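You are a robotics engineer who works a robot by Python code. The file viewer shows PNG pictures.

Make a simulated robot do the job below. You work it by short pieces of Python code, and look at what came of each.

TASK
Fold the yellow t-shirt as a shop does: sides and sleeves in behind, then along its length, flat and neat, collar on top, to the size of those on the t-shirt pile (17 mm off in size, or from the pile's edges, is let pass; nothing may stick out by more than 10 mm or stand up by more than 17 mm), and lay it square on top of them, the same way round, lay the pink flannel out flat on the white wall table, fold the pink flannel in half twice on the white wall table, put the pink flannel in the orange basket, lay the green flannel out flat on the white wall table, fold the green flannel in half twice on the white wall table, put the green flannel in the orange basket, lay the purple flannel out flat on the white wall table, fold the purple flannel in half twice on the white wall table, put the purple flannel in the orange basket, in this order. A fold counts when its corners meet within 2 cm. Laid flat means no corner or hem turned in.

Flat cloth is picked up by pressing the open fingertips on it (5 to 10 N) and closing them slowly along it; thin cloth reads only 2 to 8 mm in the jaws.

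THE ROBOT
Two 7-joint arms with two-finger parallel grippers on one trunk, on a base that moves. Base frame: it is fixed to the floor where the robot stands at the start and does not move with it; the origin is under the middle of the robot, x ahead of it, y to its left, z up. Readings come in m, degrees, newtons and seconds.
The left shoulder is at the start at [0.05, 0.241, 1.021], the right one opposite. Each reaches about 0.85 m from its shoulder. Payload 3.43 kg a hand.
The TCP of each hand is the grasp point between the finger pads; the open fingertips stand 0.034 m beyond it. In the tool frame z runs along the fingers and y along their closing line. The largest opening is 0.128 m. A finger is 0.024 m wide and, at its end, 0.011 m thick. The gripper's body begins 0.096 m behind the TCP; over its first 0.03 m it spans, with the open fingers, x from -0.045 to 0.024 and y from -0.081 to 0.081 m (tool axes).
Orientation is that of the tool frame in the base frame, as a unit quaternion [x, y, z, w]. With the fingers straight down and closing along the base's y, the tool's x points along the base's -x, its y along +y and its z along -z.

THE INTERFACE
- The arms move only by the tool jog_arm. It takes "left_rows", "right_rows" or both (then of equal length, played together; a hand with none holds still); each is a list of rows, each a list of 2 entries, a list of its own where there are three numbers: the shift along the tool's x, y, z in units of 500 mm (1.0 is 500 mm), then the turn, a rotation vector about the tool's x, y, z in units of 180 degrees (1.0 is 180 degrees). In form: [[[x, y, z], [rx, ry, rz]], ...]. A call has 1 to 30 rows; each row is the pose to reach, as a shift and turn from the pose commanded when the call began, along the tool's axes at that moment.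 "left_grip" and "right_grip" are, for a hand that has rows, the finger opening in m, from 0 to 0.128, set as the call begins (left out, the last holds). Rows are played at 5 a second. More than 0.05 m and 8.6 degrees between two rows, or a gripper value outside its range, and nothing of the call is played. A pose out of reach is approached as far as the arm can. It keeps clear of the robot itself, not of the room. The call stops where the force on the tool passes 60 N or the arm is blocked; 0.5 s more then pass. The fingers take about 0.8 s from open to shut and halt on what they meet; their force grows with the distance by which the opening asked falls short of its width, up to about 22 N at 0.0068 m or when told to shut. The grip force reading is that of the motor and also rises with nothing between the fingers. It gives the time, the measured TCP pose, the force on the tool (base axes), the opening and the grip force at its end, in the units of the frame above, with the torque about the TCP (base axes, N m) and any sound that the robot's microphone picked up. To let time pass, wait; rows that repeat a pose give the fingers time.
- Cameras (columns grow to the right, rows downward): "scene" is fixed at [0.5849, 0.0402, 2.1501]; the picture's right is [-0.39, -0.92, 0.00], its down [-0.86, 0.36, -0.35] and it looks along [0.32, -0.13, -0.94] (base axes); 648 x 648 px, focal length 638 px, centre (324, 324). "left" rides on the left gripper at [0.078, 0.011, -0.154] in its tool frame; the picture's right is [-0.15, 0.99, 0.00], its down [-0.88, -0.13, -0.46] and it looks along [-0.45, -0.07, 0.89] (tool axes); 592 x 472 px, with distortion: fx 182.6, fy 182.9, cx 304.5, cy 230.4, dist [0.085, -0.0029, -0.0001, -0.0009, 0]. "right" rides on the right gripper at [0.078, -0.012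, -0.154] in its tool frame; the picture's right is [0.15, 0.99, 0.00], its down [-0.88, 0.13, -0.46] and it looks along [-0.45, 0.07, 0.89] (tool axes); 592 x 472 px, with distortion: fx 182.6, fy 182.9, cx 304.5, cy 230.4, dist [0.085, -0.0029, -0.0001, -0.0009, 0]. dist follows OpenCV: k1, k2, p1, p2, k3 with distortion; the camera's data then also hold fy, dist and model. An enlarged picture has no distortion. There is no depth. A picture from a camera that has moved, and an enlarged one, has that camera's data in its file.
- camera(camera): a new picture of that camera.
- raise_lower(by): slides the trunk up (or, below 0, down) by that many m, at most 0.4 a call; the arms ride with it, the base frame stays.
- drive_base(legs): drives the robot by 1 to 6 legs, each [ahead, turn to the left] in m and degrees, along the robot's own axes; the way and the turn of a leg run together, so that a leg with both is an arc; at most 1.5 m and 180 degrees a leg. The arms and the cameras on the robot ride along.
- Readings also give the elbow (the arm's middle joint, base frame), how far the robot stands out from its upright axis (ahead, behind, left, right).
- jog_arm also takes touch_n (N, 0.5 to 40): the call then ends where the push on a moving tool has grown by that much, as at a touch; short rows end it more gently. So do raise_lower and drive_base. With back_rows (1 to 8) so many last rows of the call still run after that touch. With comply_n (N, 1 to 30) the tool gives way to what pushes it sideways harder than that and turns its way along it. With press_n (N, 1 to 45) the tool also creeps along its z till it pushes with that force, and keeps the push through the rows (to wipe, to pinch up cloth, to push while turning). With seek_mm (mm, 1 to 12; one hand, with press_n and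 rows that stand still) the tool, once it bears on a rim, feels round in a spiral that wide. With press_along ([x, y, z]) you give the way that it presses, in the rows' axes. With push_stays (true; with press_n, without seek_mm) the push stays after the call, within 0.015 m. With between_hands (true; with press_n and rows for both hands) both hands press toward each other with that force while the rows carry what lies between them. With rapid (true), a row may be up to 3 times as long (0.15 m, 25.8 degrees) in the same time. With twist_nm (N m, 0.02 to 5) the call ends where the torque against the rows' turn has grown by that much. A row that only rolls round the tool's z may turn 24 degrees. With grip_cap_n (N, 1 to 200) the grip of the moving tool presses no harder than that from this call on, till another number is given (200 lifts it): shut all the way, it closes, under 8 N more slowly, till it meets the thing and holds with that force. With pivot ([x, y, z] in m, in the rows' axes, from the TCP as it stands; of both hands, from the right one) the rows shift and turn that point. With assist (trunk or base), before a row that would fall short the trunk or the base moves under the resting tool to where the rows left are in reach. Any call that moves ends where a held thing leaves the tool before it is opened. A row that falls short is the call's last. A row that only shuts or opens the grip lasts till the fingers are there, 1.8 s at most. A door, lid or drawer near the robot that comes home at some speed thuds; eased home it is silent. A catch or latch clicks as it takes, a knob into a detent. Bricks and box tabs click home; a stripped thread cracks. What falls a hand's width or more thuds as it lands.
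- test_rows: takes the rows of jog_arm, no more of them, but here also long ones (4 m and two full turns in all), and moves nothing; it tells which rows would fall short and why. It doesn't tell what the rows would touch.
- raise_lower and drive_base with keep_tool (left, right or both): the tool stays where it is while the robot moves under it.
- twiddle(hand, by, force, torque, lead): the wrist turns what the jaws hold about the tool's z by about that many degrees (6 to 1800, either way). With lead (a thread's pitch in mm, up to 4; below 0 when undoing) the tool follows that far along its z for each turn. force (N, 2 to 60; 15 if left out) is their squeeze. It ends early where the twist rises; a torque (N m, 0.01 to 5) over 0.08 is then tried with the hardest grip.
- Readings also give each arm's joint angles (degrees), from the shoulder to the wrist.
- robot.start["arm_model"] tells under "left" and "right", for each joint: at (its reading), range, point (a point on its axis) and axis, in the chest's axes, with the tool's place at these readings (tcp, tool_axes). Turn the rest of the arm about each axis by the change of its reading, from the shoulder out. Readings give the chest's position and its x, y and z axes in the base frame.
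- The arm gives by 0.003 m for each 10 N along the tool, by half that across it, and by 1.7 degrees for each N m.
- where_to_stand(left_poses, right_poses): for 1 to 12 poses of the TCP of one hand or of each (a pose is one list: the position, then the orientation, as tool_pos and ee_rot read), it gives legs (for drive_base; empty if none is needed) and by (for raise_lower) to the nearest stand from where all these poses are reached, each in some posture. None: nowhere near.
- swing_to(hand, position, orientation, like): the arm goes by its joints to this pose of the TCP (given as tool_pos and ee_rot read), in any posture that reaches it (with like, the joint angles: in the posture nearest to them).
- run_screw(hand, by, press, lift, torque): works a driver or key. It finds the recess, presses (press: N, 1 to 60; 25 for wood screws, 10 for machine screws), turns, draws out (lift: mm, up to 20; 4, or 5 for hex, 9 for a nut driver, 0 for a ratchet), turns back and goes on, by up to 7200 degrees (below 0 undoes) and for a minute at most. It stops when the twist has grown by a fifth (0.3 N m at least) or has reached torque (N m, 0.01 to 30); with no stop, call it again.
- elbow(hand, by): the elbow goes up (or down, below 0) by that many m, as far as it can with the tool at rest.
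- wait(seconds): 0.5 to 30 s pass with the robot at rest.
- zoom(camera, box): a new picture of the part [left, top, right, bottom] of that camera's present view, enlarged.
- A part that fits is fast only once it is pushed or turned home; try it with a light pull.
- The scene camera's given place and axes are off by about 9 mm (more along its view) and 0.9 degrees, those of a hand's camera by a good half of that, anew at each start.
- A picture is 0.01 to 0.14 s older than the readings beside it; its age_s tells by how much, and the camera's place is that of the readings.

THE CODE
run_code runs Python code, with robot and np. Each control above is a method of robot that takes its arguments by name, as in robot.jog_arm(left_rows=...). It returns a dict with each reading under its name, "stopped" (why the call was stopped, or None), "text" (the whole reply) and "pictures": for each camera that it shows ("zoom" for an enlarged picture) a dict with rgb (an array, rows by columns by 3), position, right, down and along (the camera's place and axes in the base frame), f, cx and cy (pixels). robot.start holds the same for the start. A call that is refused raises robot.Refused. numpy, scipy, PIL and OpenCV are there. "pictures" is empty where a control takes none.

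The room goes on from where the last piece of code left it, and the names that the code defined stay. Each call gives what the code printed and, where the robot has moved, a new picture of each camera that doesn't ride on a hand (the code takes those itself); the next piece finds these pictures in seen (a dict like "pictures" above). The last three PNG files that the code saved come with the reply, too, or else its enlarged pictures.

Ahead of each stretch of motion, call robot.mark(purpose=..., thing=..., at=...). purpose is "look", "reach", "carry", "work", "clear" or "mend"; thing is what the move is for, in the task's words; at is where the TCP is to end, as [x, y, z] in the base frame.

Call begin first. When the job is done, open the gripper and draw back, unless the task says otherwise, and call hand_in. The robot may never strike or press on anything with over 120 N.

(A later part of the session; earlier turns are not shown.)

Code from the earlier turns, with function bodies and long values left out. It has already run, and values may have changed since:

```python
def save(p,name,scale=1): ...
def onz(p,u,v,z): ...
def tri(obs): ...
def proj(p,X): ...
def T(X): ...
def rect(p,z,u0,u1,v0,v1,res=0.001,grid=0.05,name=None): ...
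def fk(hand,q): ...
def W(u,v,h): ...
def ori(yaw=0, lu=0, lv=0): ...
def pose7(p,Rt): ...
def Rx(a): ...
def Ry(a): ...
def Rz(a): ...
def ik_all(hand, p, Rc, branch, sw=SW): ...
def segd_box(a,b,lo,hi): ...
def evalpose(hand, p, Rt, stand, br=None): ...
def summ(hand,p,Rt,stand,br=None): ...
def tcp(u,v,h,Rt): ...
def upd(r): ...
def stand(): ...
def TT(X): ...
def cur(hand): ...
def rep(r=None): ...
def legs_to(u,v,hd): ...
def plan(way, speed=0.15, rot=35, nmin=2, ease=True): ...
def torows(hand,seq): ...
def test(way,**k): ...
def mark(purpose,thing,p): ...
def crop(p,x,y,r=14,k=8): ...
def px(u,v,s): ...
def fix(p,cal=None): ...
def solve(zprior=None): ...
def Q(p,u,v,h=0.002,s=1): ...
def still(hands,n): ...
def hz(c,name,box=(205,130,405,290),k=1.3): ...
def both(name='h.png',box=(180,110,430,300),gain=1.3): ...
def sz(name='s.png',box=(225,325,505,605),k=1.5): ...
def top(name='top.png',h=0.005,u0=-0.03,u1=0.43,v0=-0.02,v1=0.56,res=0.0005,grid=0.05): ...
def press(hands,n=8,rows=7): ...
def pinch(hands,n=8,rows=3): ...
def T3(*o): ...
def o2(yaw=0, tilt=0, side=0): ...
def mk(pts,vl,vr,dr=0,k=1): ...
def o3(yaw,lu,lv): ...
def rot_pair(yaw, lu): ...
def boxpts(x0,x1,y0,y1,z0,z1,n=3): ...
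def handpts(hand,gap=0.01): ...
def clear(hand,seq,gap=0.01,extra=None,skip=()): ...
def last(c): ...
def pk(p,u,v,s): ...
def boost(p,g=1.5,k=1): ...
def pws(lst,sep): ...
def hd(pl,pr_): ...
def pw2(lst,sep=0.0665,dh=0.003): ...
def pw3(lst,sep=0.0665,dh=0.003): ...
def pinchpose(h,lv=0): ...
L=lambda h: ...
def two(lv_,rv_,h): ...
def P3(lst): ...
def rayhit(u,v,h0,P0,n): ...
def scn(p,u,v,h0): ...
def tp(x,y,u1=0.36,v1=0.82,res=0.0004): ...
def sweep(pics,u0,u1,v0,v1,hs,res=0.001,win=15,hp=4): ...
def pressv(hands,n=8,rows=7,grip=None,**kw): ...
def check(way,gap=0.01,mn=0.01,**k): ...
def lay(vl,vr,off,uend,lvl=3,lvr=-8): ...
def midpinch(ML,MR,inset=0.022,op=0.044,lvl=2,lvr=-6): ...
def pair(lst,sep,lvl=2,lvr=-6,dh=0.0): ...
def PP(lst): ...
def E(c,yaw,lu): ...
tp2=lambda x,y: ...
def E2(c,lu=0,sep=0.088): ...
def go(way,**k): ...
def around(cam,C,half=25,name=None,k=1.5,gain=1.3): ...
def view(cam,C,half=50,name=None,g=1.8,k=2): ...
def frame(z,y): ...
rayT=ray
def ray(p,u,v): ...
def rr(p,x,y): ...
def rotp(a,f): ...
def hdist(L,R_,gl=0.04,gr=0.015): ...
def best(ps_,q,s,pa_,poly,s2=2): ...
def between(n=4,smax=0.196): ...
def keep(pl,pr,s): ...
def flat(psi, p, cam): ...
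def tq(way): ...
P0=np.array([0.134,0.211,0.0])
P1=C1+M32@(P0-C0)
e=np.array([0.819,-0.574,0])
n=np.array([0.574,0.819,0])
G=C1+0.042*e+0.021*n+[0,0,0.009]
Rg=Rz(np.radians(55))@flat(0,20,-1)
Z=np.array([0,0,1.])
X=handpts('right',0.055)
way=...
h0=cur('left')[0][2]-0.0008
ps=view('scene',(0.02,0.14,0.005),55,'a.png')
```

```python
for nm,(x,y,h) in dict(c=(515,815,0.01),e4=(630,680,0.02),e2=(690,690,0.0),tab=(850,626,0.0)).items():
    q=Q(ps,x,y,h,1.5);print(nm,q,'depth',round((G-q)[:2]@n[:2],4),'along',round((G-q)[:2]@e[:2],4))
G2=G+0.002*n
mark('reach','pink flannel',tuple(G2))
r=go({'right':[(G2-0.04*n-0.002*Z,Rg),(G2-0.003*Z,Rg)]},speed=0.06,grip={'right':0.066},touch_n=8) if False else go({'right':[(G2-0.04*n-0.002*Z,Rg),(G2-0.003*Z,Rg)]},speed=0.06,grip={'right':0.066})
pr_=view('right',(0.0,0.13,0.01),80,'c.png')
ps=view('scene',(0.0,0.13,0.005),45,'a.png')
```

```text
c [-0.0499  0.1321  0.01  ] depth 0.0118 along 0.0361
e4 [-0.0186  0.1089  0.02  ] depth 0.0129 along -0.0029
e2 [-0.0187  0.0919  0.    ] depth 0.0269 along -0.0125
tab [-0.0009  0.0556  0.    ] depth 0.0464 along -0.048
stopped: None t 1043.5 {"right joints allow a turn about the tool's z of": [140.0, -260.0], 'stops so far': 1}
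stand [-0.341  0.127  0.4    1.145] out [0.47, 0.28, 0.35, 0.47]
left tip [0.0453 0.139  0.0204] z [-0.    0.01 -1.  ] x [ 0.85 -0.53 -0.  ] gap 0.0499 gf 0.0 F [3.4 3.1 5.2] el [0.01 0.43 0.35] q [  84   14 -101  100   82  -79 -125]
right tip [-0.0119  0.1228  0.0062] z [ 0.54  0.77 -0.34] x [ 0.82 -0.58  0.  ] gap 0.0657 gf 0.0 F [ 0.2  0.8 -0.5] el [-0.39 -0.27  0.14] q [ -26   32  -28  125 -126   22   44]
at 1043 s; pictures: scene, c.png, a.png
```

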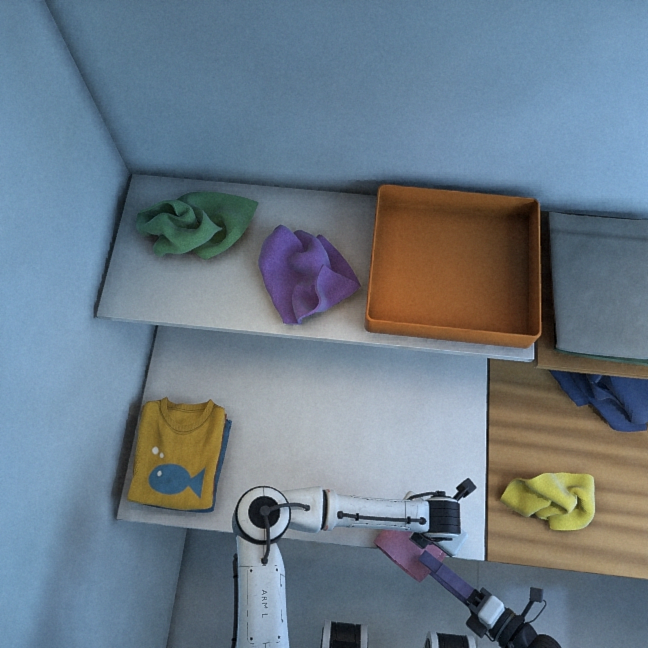

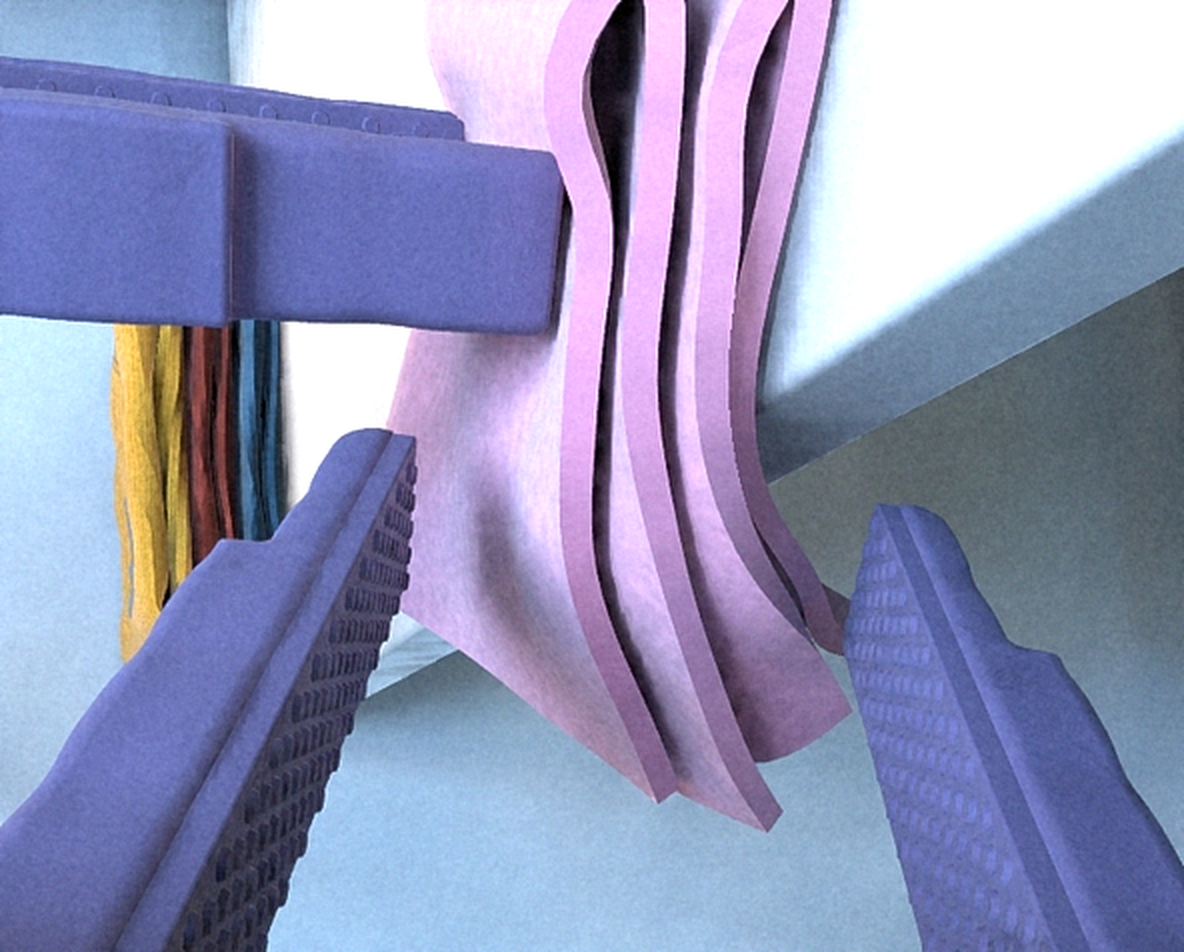

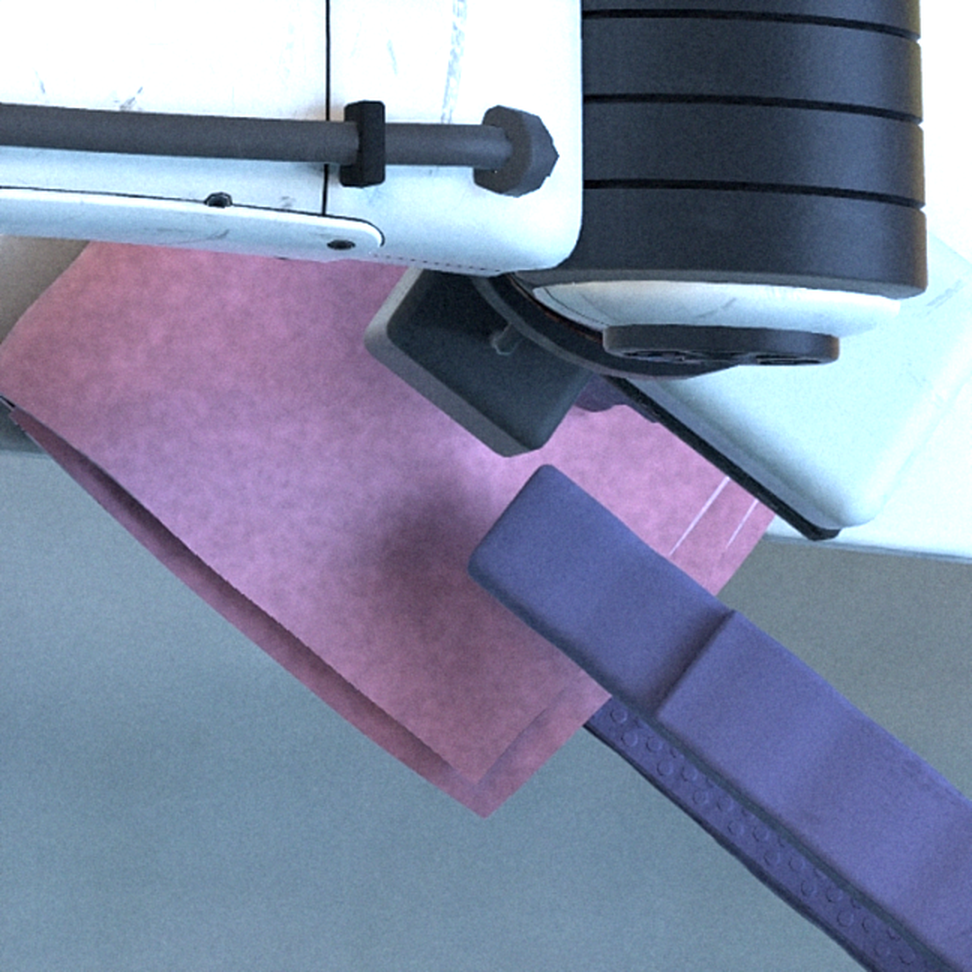

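```python
r=go({'right':[(G2+0.002*Z+0.001*n,Rg)]},speed=0.008,grip={'right':0.0},hold=5)
pr_=view('right',(0.0,0.13,0.01),80,'c.png')
ps=view('scene',(0.0,0.13,0.005),45,'a.png')
```

```text
stopped: None t 1046.4 {'left_mean force': [3.17, 1.39, 3.95], 'right_mean force': [3.08, 0.92, 2.15], "right joints allow a turn about the tool's z of": [130.0, -260.0], 'stops so far': 1}
stand [-0.341  0.127  0.4    1.145] out [0.47, 0.28, 0.35, 0.47]
left tip [0.0449 0.1388 0.0206] z [-0.  0. -1.] x [ 0.85 -0.53 -0.01] gap 0.0499 gf 0.0 F [2.3 2.4 3.9] el [0.01 0.43 0.35] q [  84   14 -101  100   82  -79 -125]
right tip [-0.0115  0.1236  0.0113] z [ 0.54  0.77 -0.34] x [ 0.82 -0.57 -0.  ] gap 0.011 gf 22.1 F [2.3 2.3 2.2] el [-0.39 -0.27  0.14] q [ -26   32  -28  126 -125   23   45]
at 1046 s; pictures: scene, c.png, a.png
```

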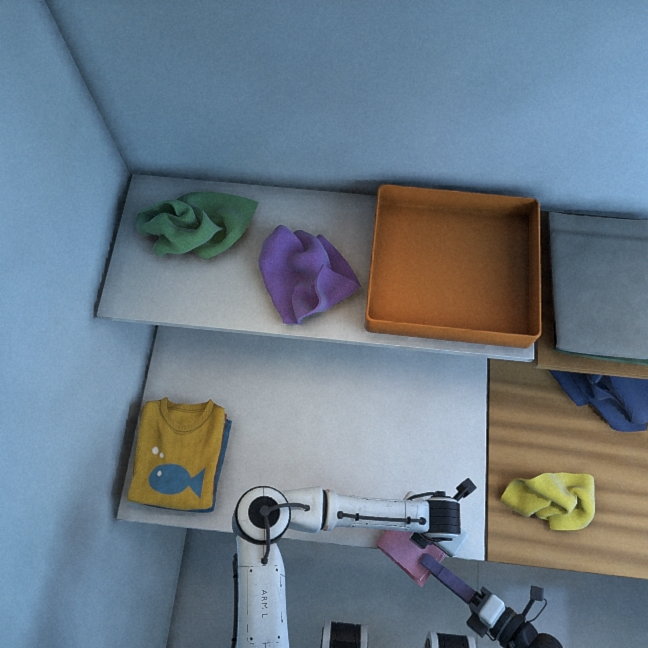

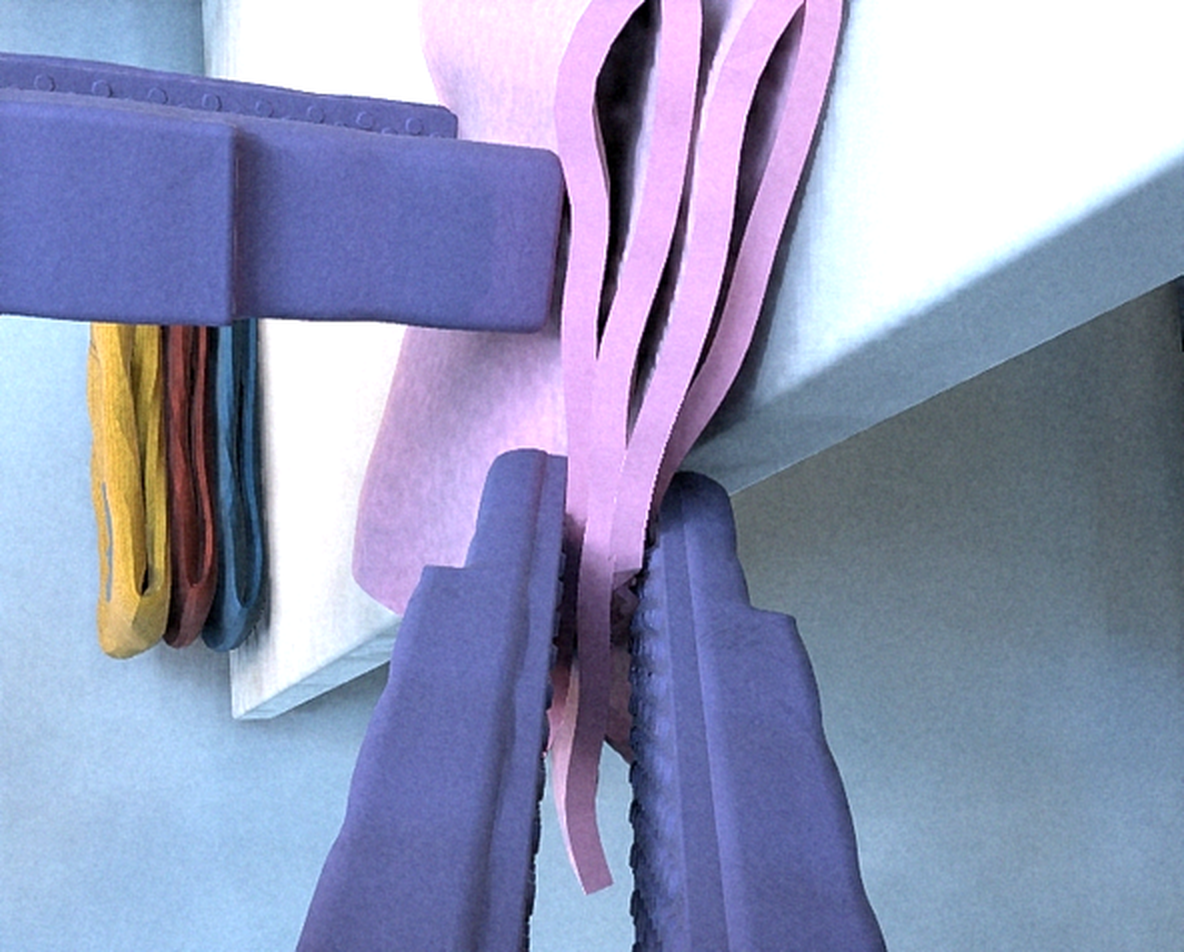

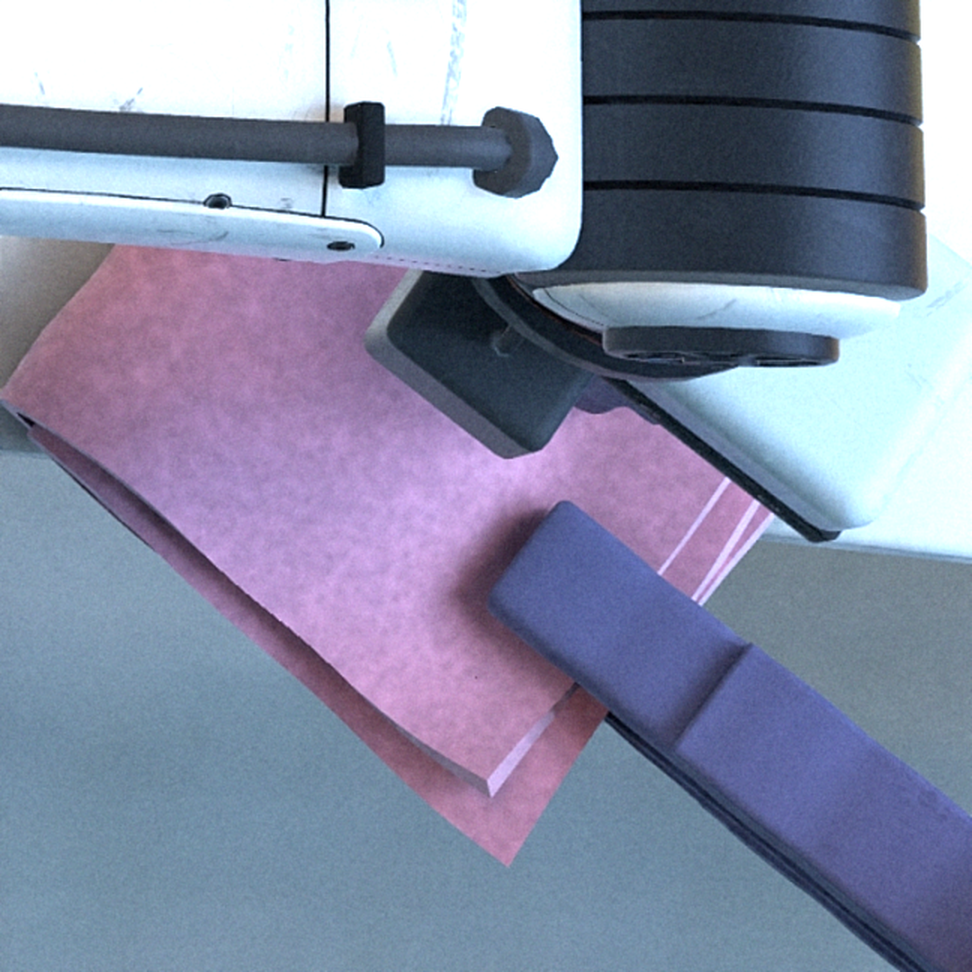

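```python
pr_=view('right',tuple(G2-0.02*n-0.015*e+0.008*Z),36,'c.png',g=2.6)
pl_=view('left',tuple(G2-0.02*n-0.015*e),50,'b.png',g=2.0)
```

```text
at 1046 s; pictures: c.png, b.png
```

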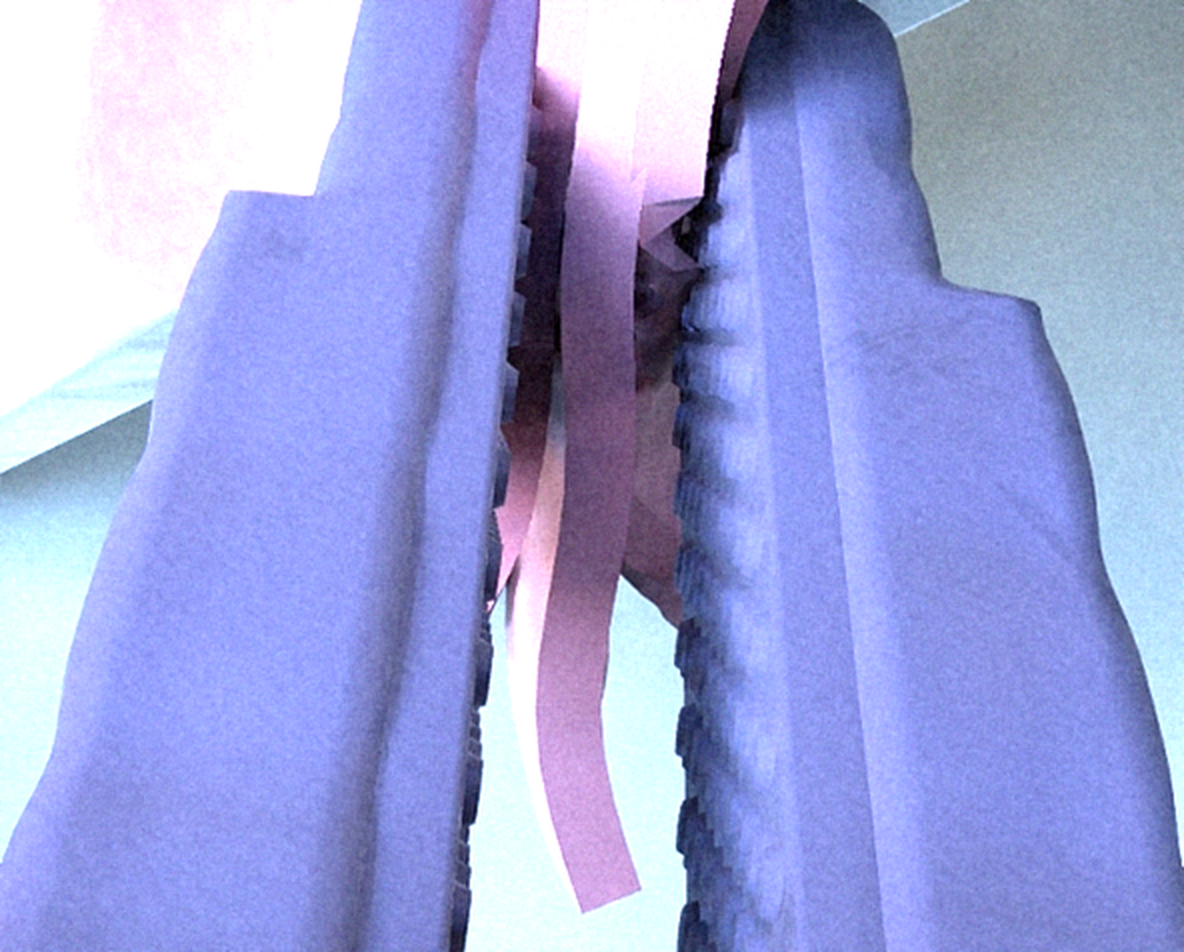

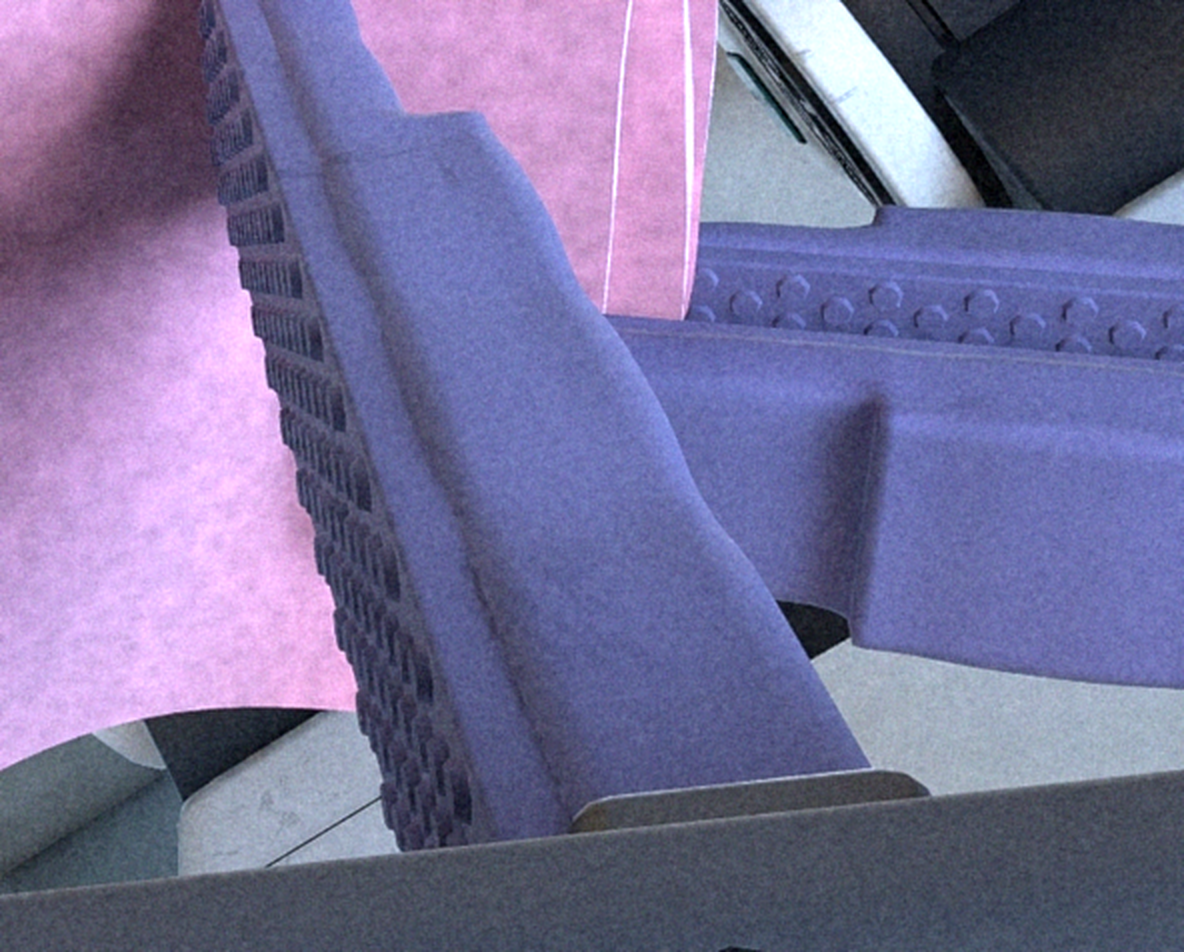

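```python
up=-Rg[:,1];print(up)
Lf=np.array([-0.0135,0.121,0.006])
mark('mend','pink flannel',tuple(Lf))
c0=cur('right')[0]
cA=Lf-0.045*Z-0.018*n+0.039*up
r=go({'right':[(c0-0.004*n,Rg),(c0-0.012*n-0.003*Z,Rg),(cA,Rg)]},speed=0.02,grip={'right':0.078})
pr_=view('right',(-0.02,0.12,0.0),75,'c.png')
ps=view('scene',(0.0,0.13,0.005),45,'a.png')
```

```text
[0.1962 0.2802 0.9397]
stopped: None t 1048.3 {"right joints allow a turn about the tool's z of": [160.0, -260.0], 'stops so far': 1}
stand [-0.341  0.127  0.4    1.145] out [0.47, 0.28, 0.35, 0.48]
left tip [0.0449 0.1388 0.0207] z [-0.  0. -1.] x [ 0.85 -0.53 -0.01] gap 0.0499 gf 0.1 F [3.4 2.9 4. ] el [0.01 0.43 0.35] q [  84   14 -101  100   82  -79 -125]
right tip [-0.0165  0.1169 -0.002 ] z [ 0.54  0.77 -0.34] x [ 0.82 -0.57 -0.  ] gap 0.0778 gf 0.1 F [-0.4  1.5 -0.4] el [-0.39 -0.28  0.15] q [ -26   35  -29  123 -121   18   42]
at 1048 s; pictures: scene, c.png, a.png
```

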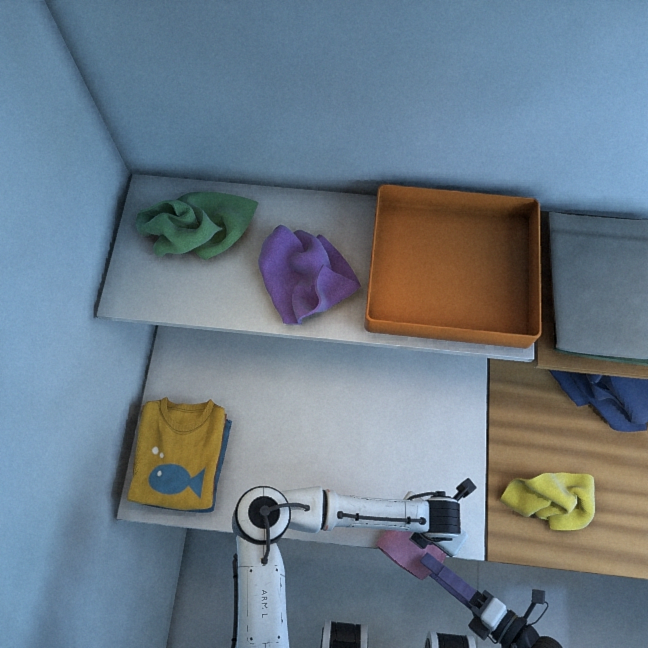

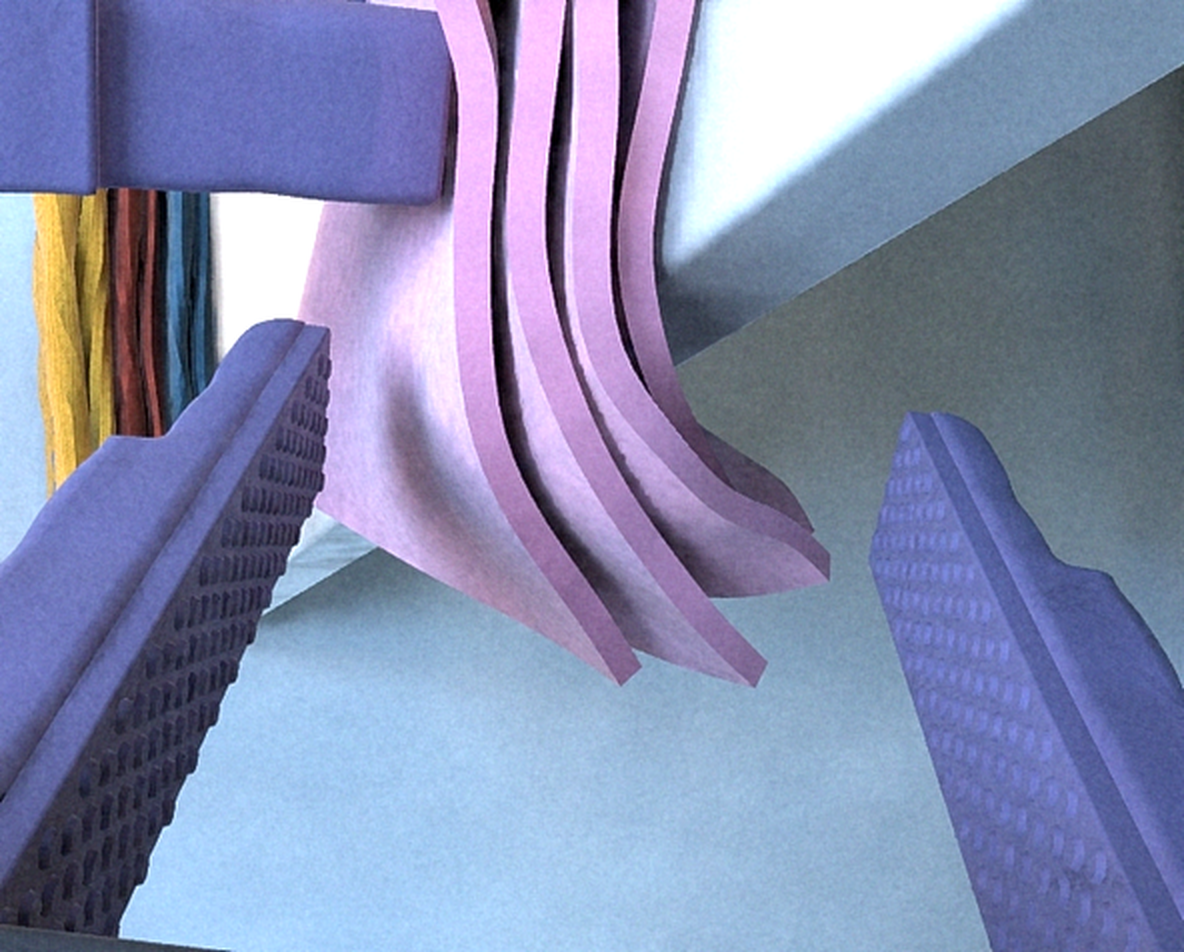

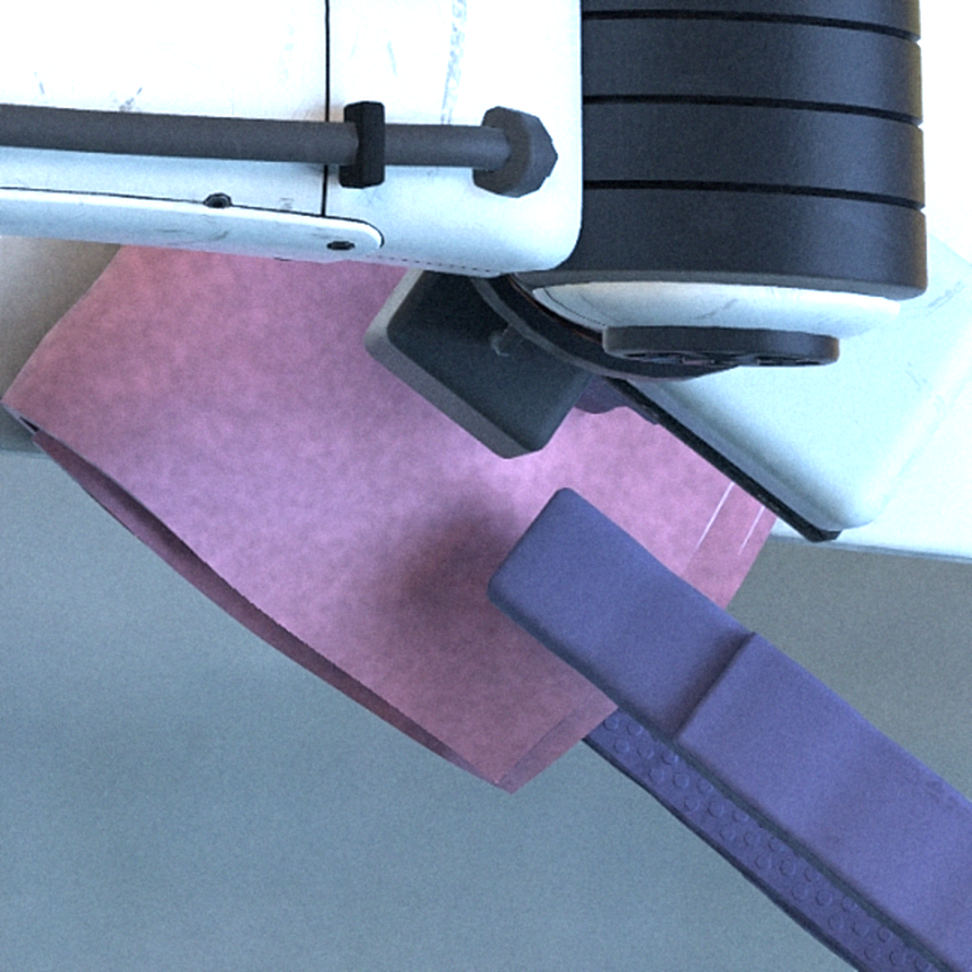

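```python
for nm,(x,y) in dict(L1=(812,528),L2=(828,570),L3=(760,675),L4=(630,677),L1e=(705,432),L1f=(665,360),L2e=(700,480)).items():
    o,d=rayT(pr_,x,y,2)
    print(nm,[np.round(o+d*(v-o[1])/d[1],4).tolist() for v in(0.105,0.118,0.13)])
print(Q(ps,497,783,-0.005,1.5),Q(ps,512,793,-0.025,1.5))
```

```text
L1 [[-0.0293, 0.105, -0.0258], [-0.0277, 0.118, -0.0328], [-0.0262, 0.13, -0.0394]]
L2 [[-0.0351, 0.105, -0.0277], [-0.0339, 0.118, -0.0349], [-0.0328, 0.13, -0.0416]]
L3 [[-0.0488, 0.105, -0.0163], [-0.0486, 0.118, -0.0227], [-0.0484, 0.13, -0.0286]]
L4 [[-0.048, 0.105, 0.0022], [-0.0478, 0.118, -0.0028], [-0.0476, 0.13, -0.0075]]
L1e [[-0.0161, 0.105, -0.0108], [-0.0135, 0.118, -0.0168], [-0.0111, 0.13, -0.0223]]
L1f [[-0.0064, 0.105, -0.0057], [-0.0031, 0.118, -0.0114], [-0.0, 0.13, -0.0165]]
L2e [[-0.0226, 0.105, -0.0096], [-0.0204, 0.118, -0.0155], [-0.0185, 0.13, -0.0209]]
[-0.05    0.1266 -0.005 ] [-0.0514  0.1209 -0.025 ]
at 1048 s; pictures: none, as the robot has not moved
```

```python
LP=[(-0.014,0.109,-0.044),(-0.005,0.119,-0.041),(-0.0105,0.122,-0.027),(-0.0135,0.1235,-0.017),(-0.0145,0.1245,0.005)]
way={'right':[(np.array(p)+0.039*up,Rg) for p in LP]}
check(way,0.078,mn=-1)
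r=go(way,speed=0.03)
pr_=view('right',(-0.02,0.12,0.005),65,'c.png')
ps=view('scene',(0.0,0.13,0.005),45,'a.png')
```

```text
right {'table': (-0.039, 'body', 0)}
hands 0.008 1 of 5
5 rows; every row is in reach
*** NOT OK
stopped: None t 1051.7 {"right joints allow a turn about the tool's z of": [90.0, -260.0], 'stops so far': 1}
stand [-0.341  0.127  0.4    1.146] out [0.47, 0.28, 0.35, 0.44]
left tip [0.045  0.1389 0.0207] z [-0.  0. -1.] x [ 0.85 -0.53 -0.01] gap 0.0499 gf 0.0 F [2.  2.2 4.7] el [0.01 0.43 0.35] q [  84   14 -101  100   82  -79 -125]
right tip [-0.0068  0.1355  0.0409] z [ 0.54  0.77 -0.35] x [ 0.82 -0.58 -0.  ] gap 0.0778 gf 0.4 F [ 0.5 -0.4  1.5] el [-0.4  -0.24  0.13] q [ -27   26  -24  131 -133   31   51]
at 1052 s; pictures: scene, c.png, a.png
```

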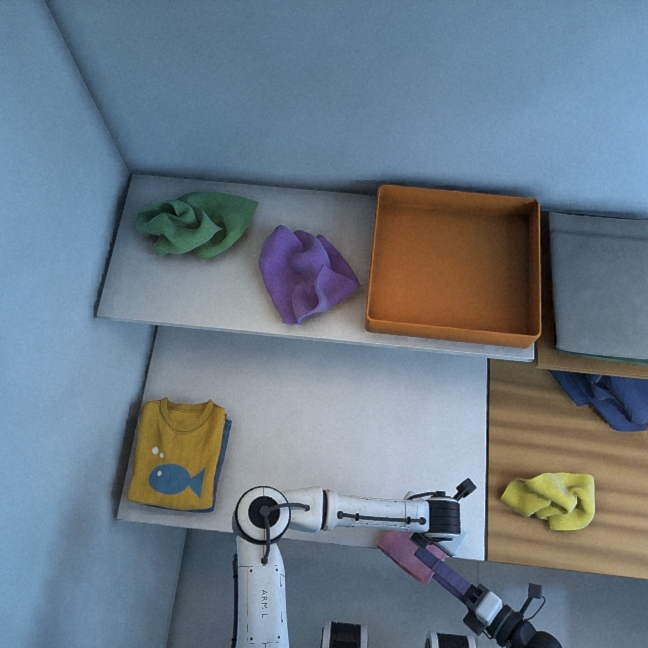

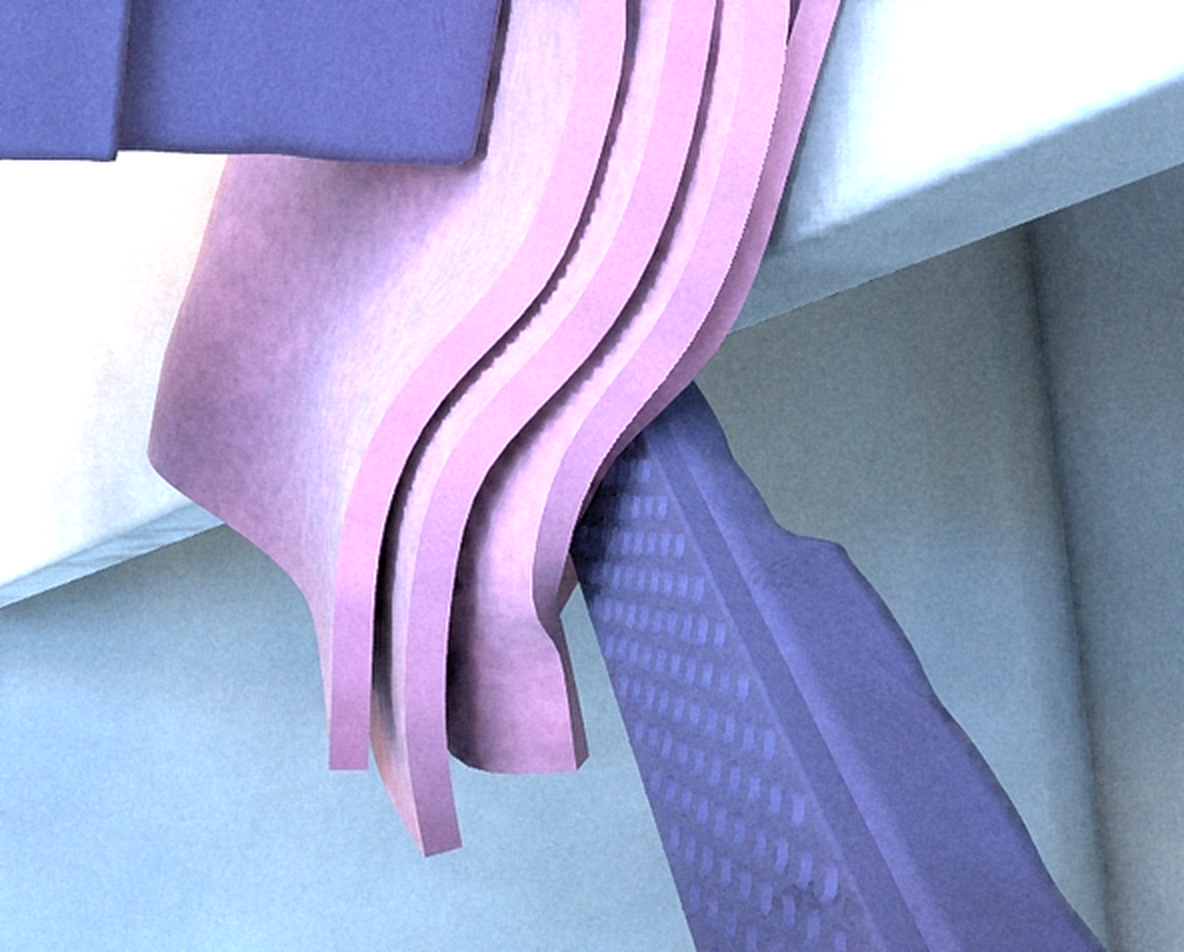

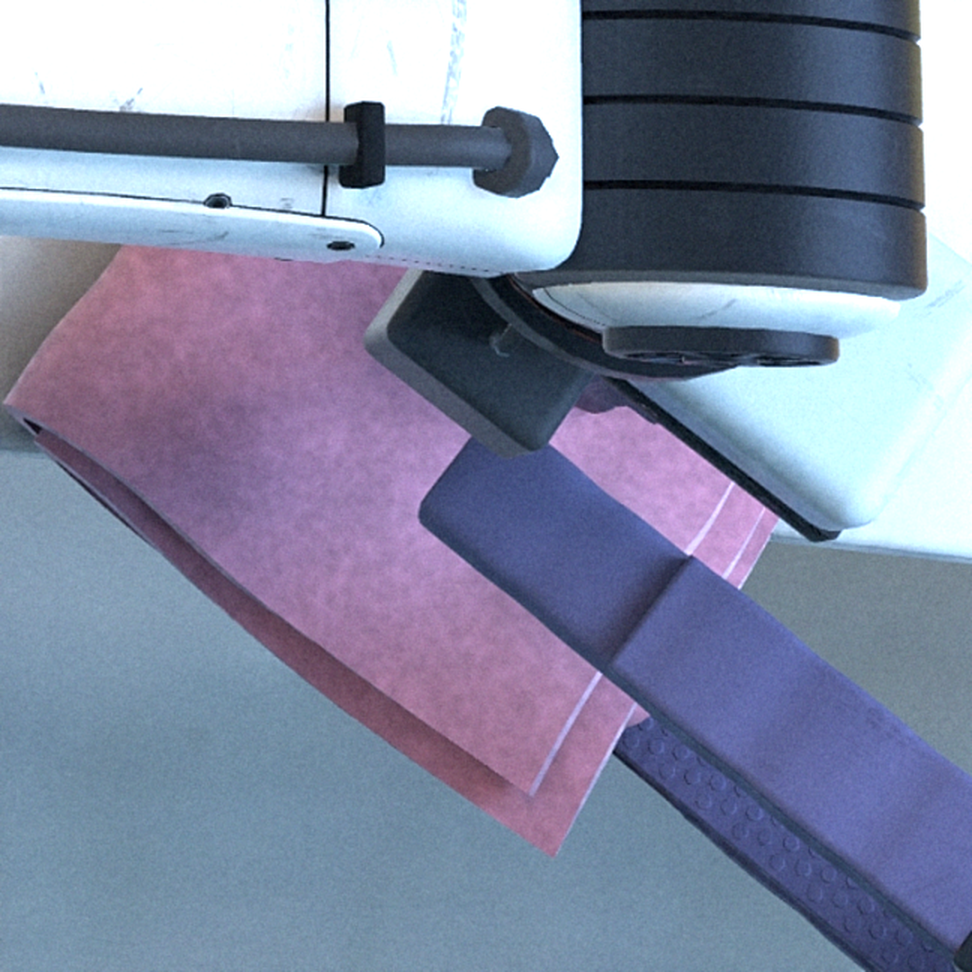

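```python
cF=np.array([-0.0145,0.1245,0.012])+0.0045*up-0.003*e+0.003*n
r=go({'right':[(cur('right')[0]-0.003*up-0.002*e,Rg),(cF,Rg)]},speed=[0.015,0.06],grip={'right':0.0},hold=5,ease=False)
pr_=view('right',(-0.02,0.12,0.015),55,'c.png',g=2.2)
ps=view('scene',(0.0,0.13,0.005),45,'a.png')
```

```text
stopped: None t 1054.2 {'left_mean force': [3.25, 1.54, 5.28], 'right_mean force': [1.33, -0.63, 0.96], "right joints allow a turn about the tool's z of": [120.0, -260.0], 'stops so far': 1}
stand [-0.341  0.127  0.4    1.146] out [0.47, 0.28, 0.35, 0.46]
left tip [0.045  0.139  0.0208] z [-0.  0. -1.] x [ 0.85 -0.53 -0.01] gap 0.0497 gf 0.1 F [2.2 3.3 5. ] el [0.01 0.43 0.35] q [  84   14 -101  100   82  -79 -125]
right tip [-0.014   0.1303  0.0164] z [ 0.54  0.77 -0.34] x [ 0.82 -0.57 -0.  ] gap 0.0106 gf 22.2 F [ 1.6 -0.2  0.7] el [-0.4  -0.26  0.14] q [ -27   30  -27  126 -128   25   46]
at 1054 s; pictures: scene, c.png, a.png
```

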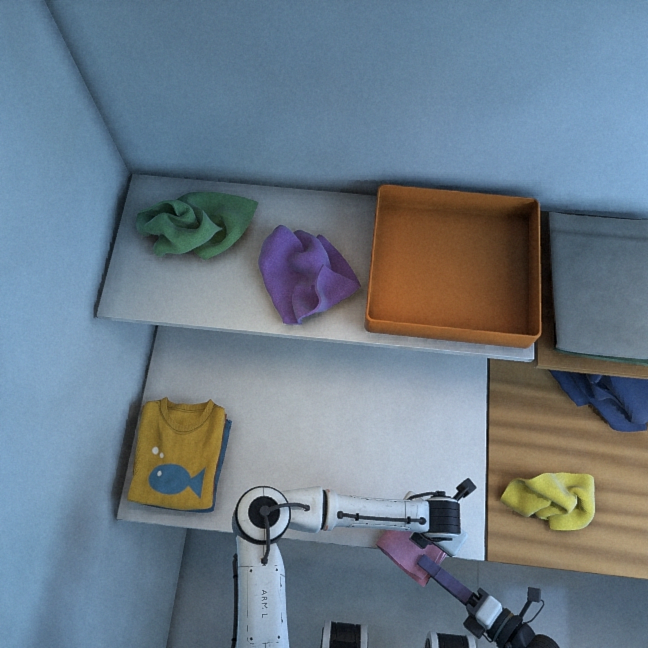

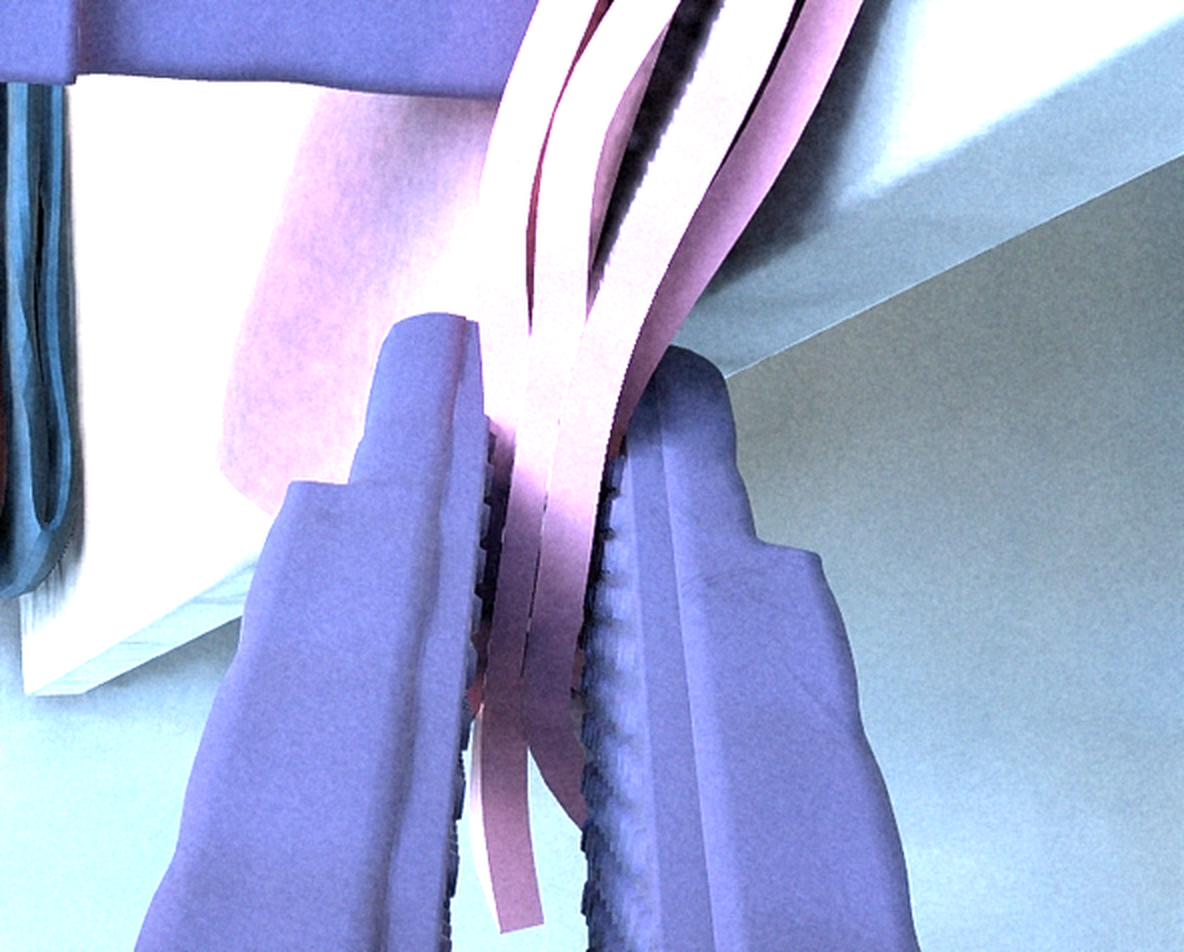

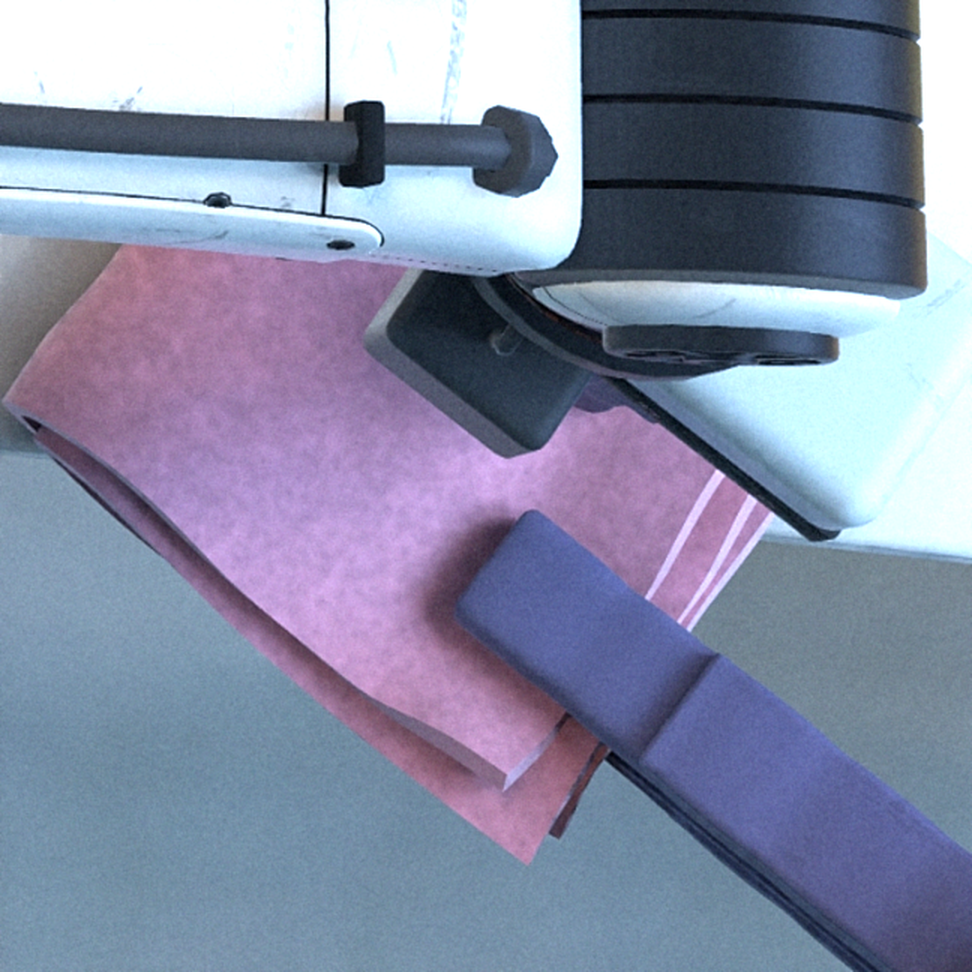

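```python
def Rf(yaw,p): return Rz(np.radians(yaw))@flat(0,p,-1)
mark('carry','pink flannel',(0.09,0.14,0.22))
cR=cur('right')[0];cL=cur('left')[0]
way={'left':[(cL+[0.003,0.005,0.03],ori(148,0,3)),((0.07,0.24,0.09),Rz(np.radians(-42))@ori(180,-20,12)),((0.09,0.33,0.13),Rz(np.radians(-60))@ori(180,-45,5)),((0.10,0.35,0.18),Rz(np.radians(-70))@ori(180,-60,0)),((0.11,0.34,0.21),Rz(np.radians(-72))@ori(180,-65,0))],
 'right':[(cR,Rg),(cR+[0.003,0.004,0.015],Rf(55,24)),((0.015,0.145,0.08),Rf(50,42)),((0.06,0.145,0.16),Rf(35,54)),((0.10,0.14,0.23),Rf(20,58))]}
check(way,0.011,mn=-1)
```

```text
left {}
right {'table': (-0.016, 'body', 0)}
hands 0.028 0 of 17
17 rows; left hand would fall short: row 8, 9, 10, 11, 12, 13, 14, 15, 16, 17 (row 8: joint 7 at its end (1 is at the shoulder); short by 0.025 m and 6.0 degrees; another posture of the arm reaches the last pose; with assist the robot looks for a place from which the rows are in reach)
*** NOT OK
at 1054 s; pictures: scene
```

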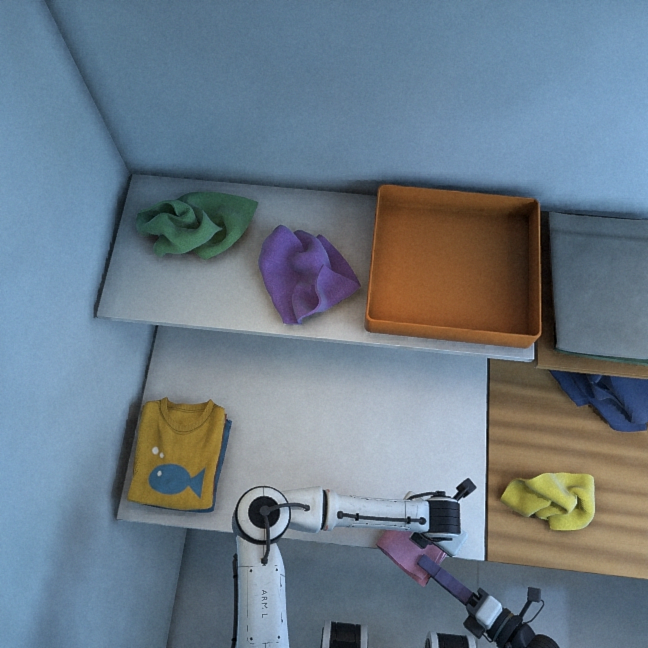

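```python
way['left']=[(cL+[0.003,0.005,0.03],ori(150,0,3)),((0.07,0.24,0.09),ori(170,-10,15)),((0.09,0.32,0.14),ori(190,-22,28)),((0.10,0.34,0.19),ori(200,-32,38)),((0.12,0.33,0.23),ori(205,-38,42))]
if test(way):
    check(way,0.011,mn=-1)
    r=go(way,speed=0.12)
    cR=cur('right')[0]
    pl_=view('left',tuple(cR+[0.01,0,-0.04]),70,'b.png',g=2.0)
    pr_=view('right',tuple(cR+[0.01,0,-0.04]),90,'c.png',g=2.0)
    ps=view('scene',tuple(cR+[0.02,0,-0.04]),55,'a.png')
```

```text
16 rows; every row is in reach
left {}
right {'table': (-0.016, 'body', 0)}
hands 0.028 0 of 16
16 rows; every row is in reach
stopped: None t 1058.7 {"left joints allow a turn about the tool's z of": [30.0, -310.0], "right joints allow a turn about the tool's z of": [10.0, -350.0], 'stops so far': 1}
stand [-0.341  0.127  0.4    1.145] out [0.47, 0.28, 0.61, 0.36]
left tip [0.1198 0.3308 0.2286] z [ 0.46 -0.67 -0.59] x [0.89 0.32 0.34] gap 0.0499 gf 0.1 F [ 0.9  2.3 -2.4] el [-0.25  0.68  0.39] q [  86   86  -86  124  112  -40 -143]
right tip [0.0985 0.1407 0.2311] z [ 0.5   0.18 -0.85] x [ 0.34 -0.94  0.  ] gap 0.0104 gf 22.4 F [-0.   1.5  1.9] el [ 0.   -0.16  0.29] q [  70   12  -58  122 -129  115  156]
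at 1059 s; pictures: scene, b.png, c.png, a.png
```

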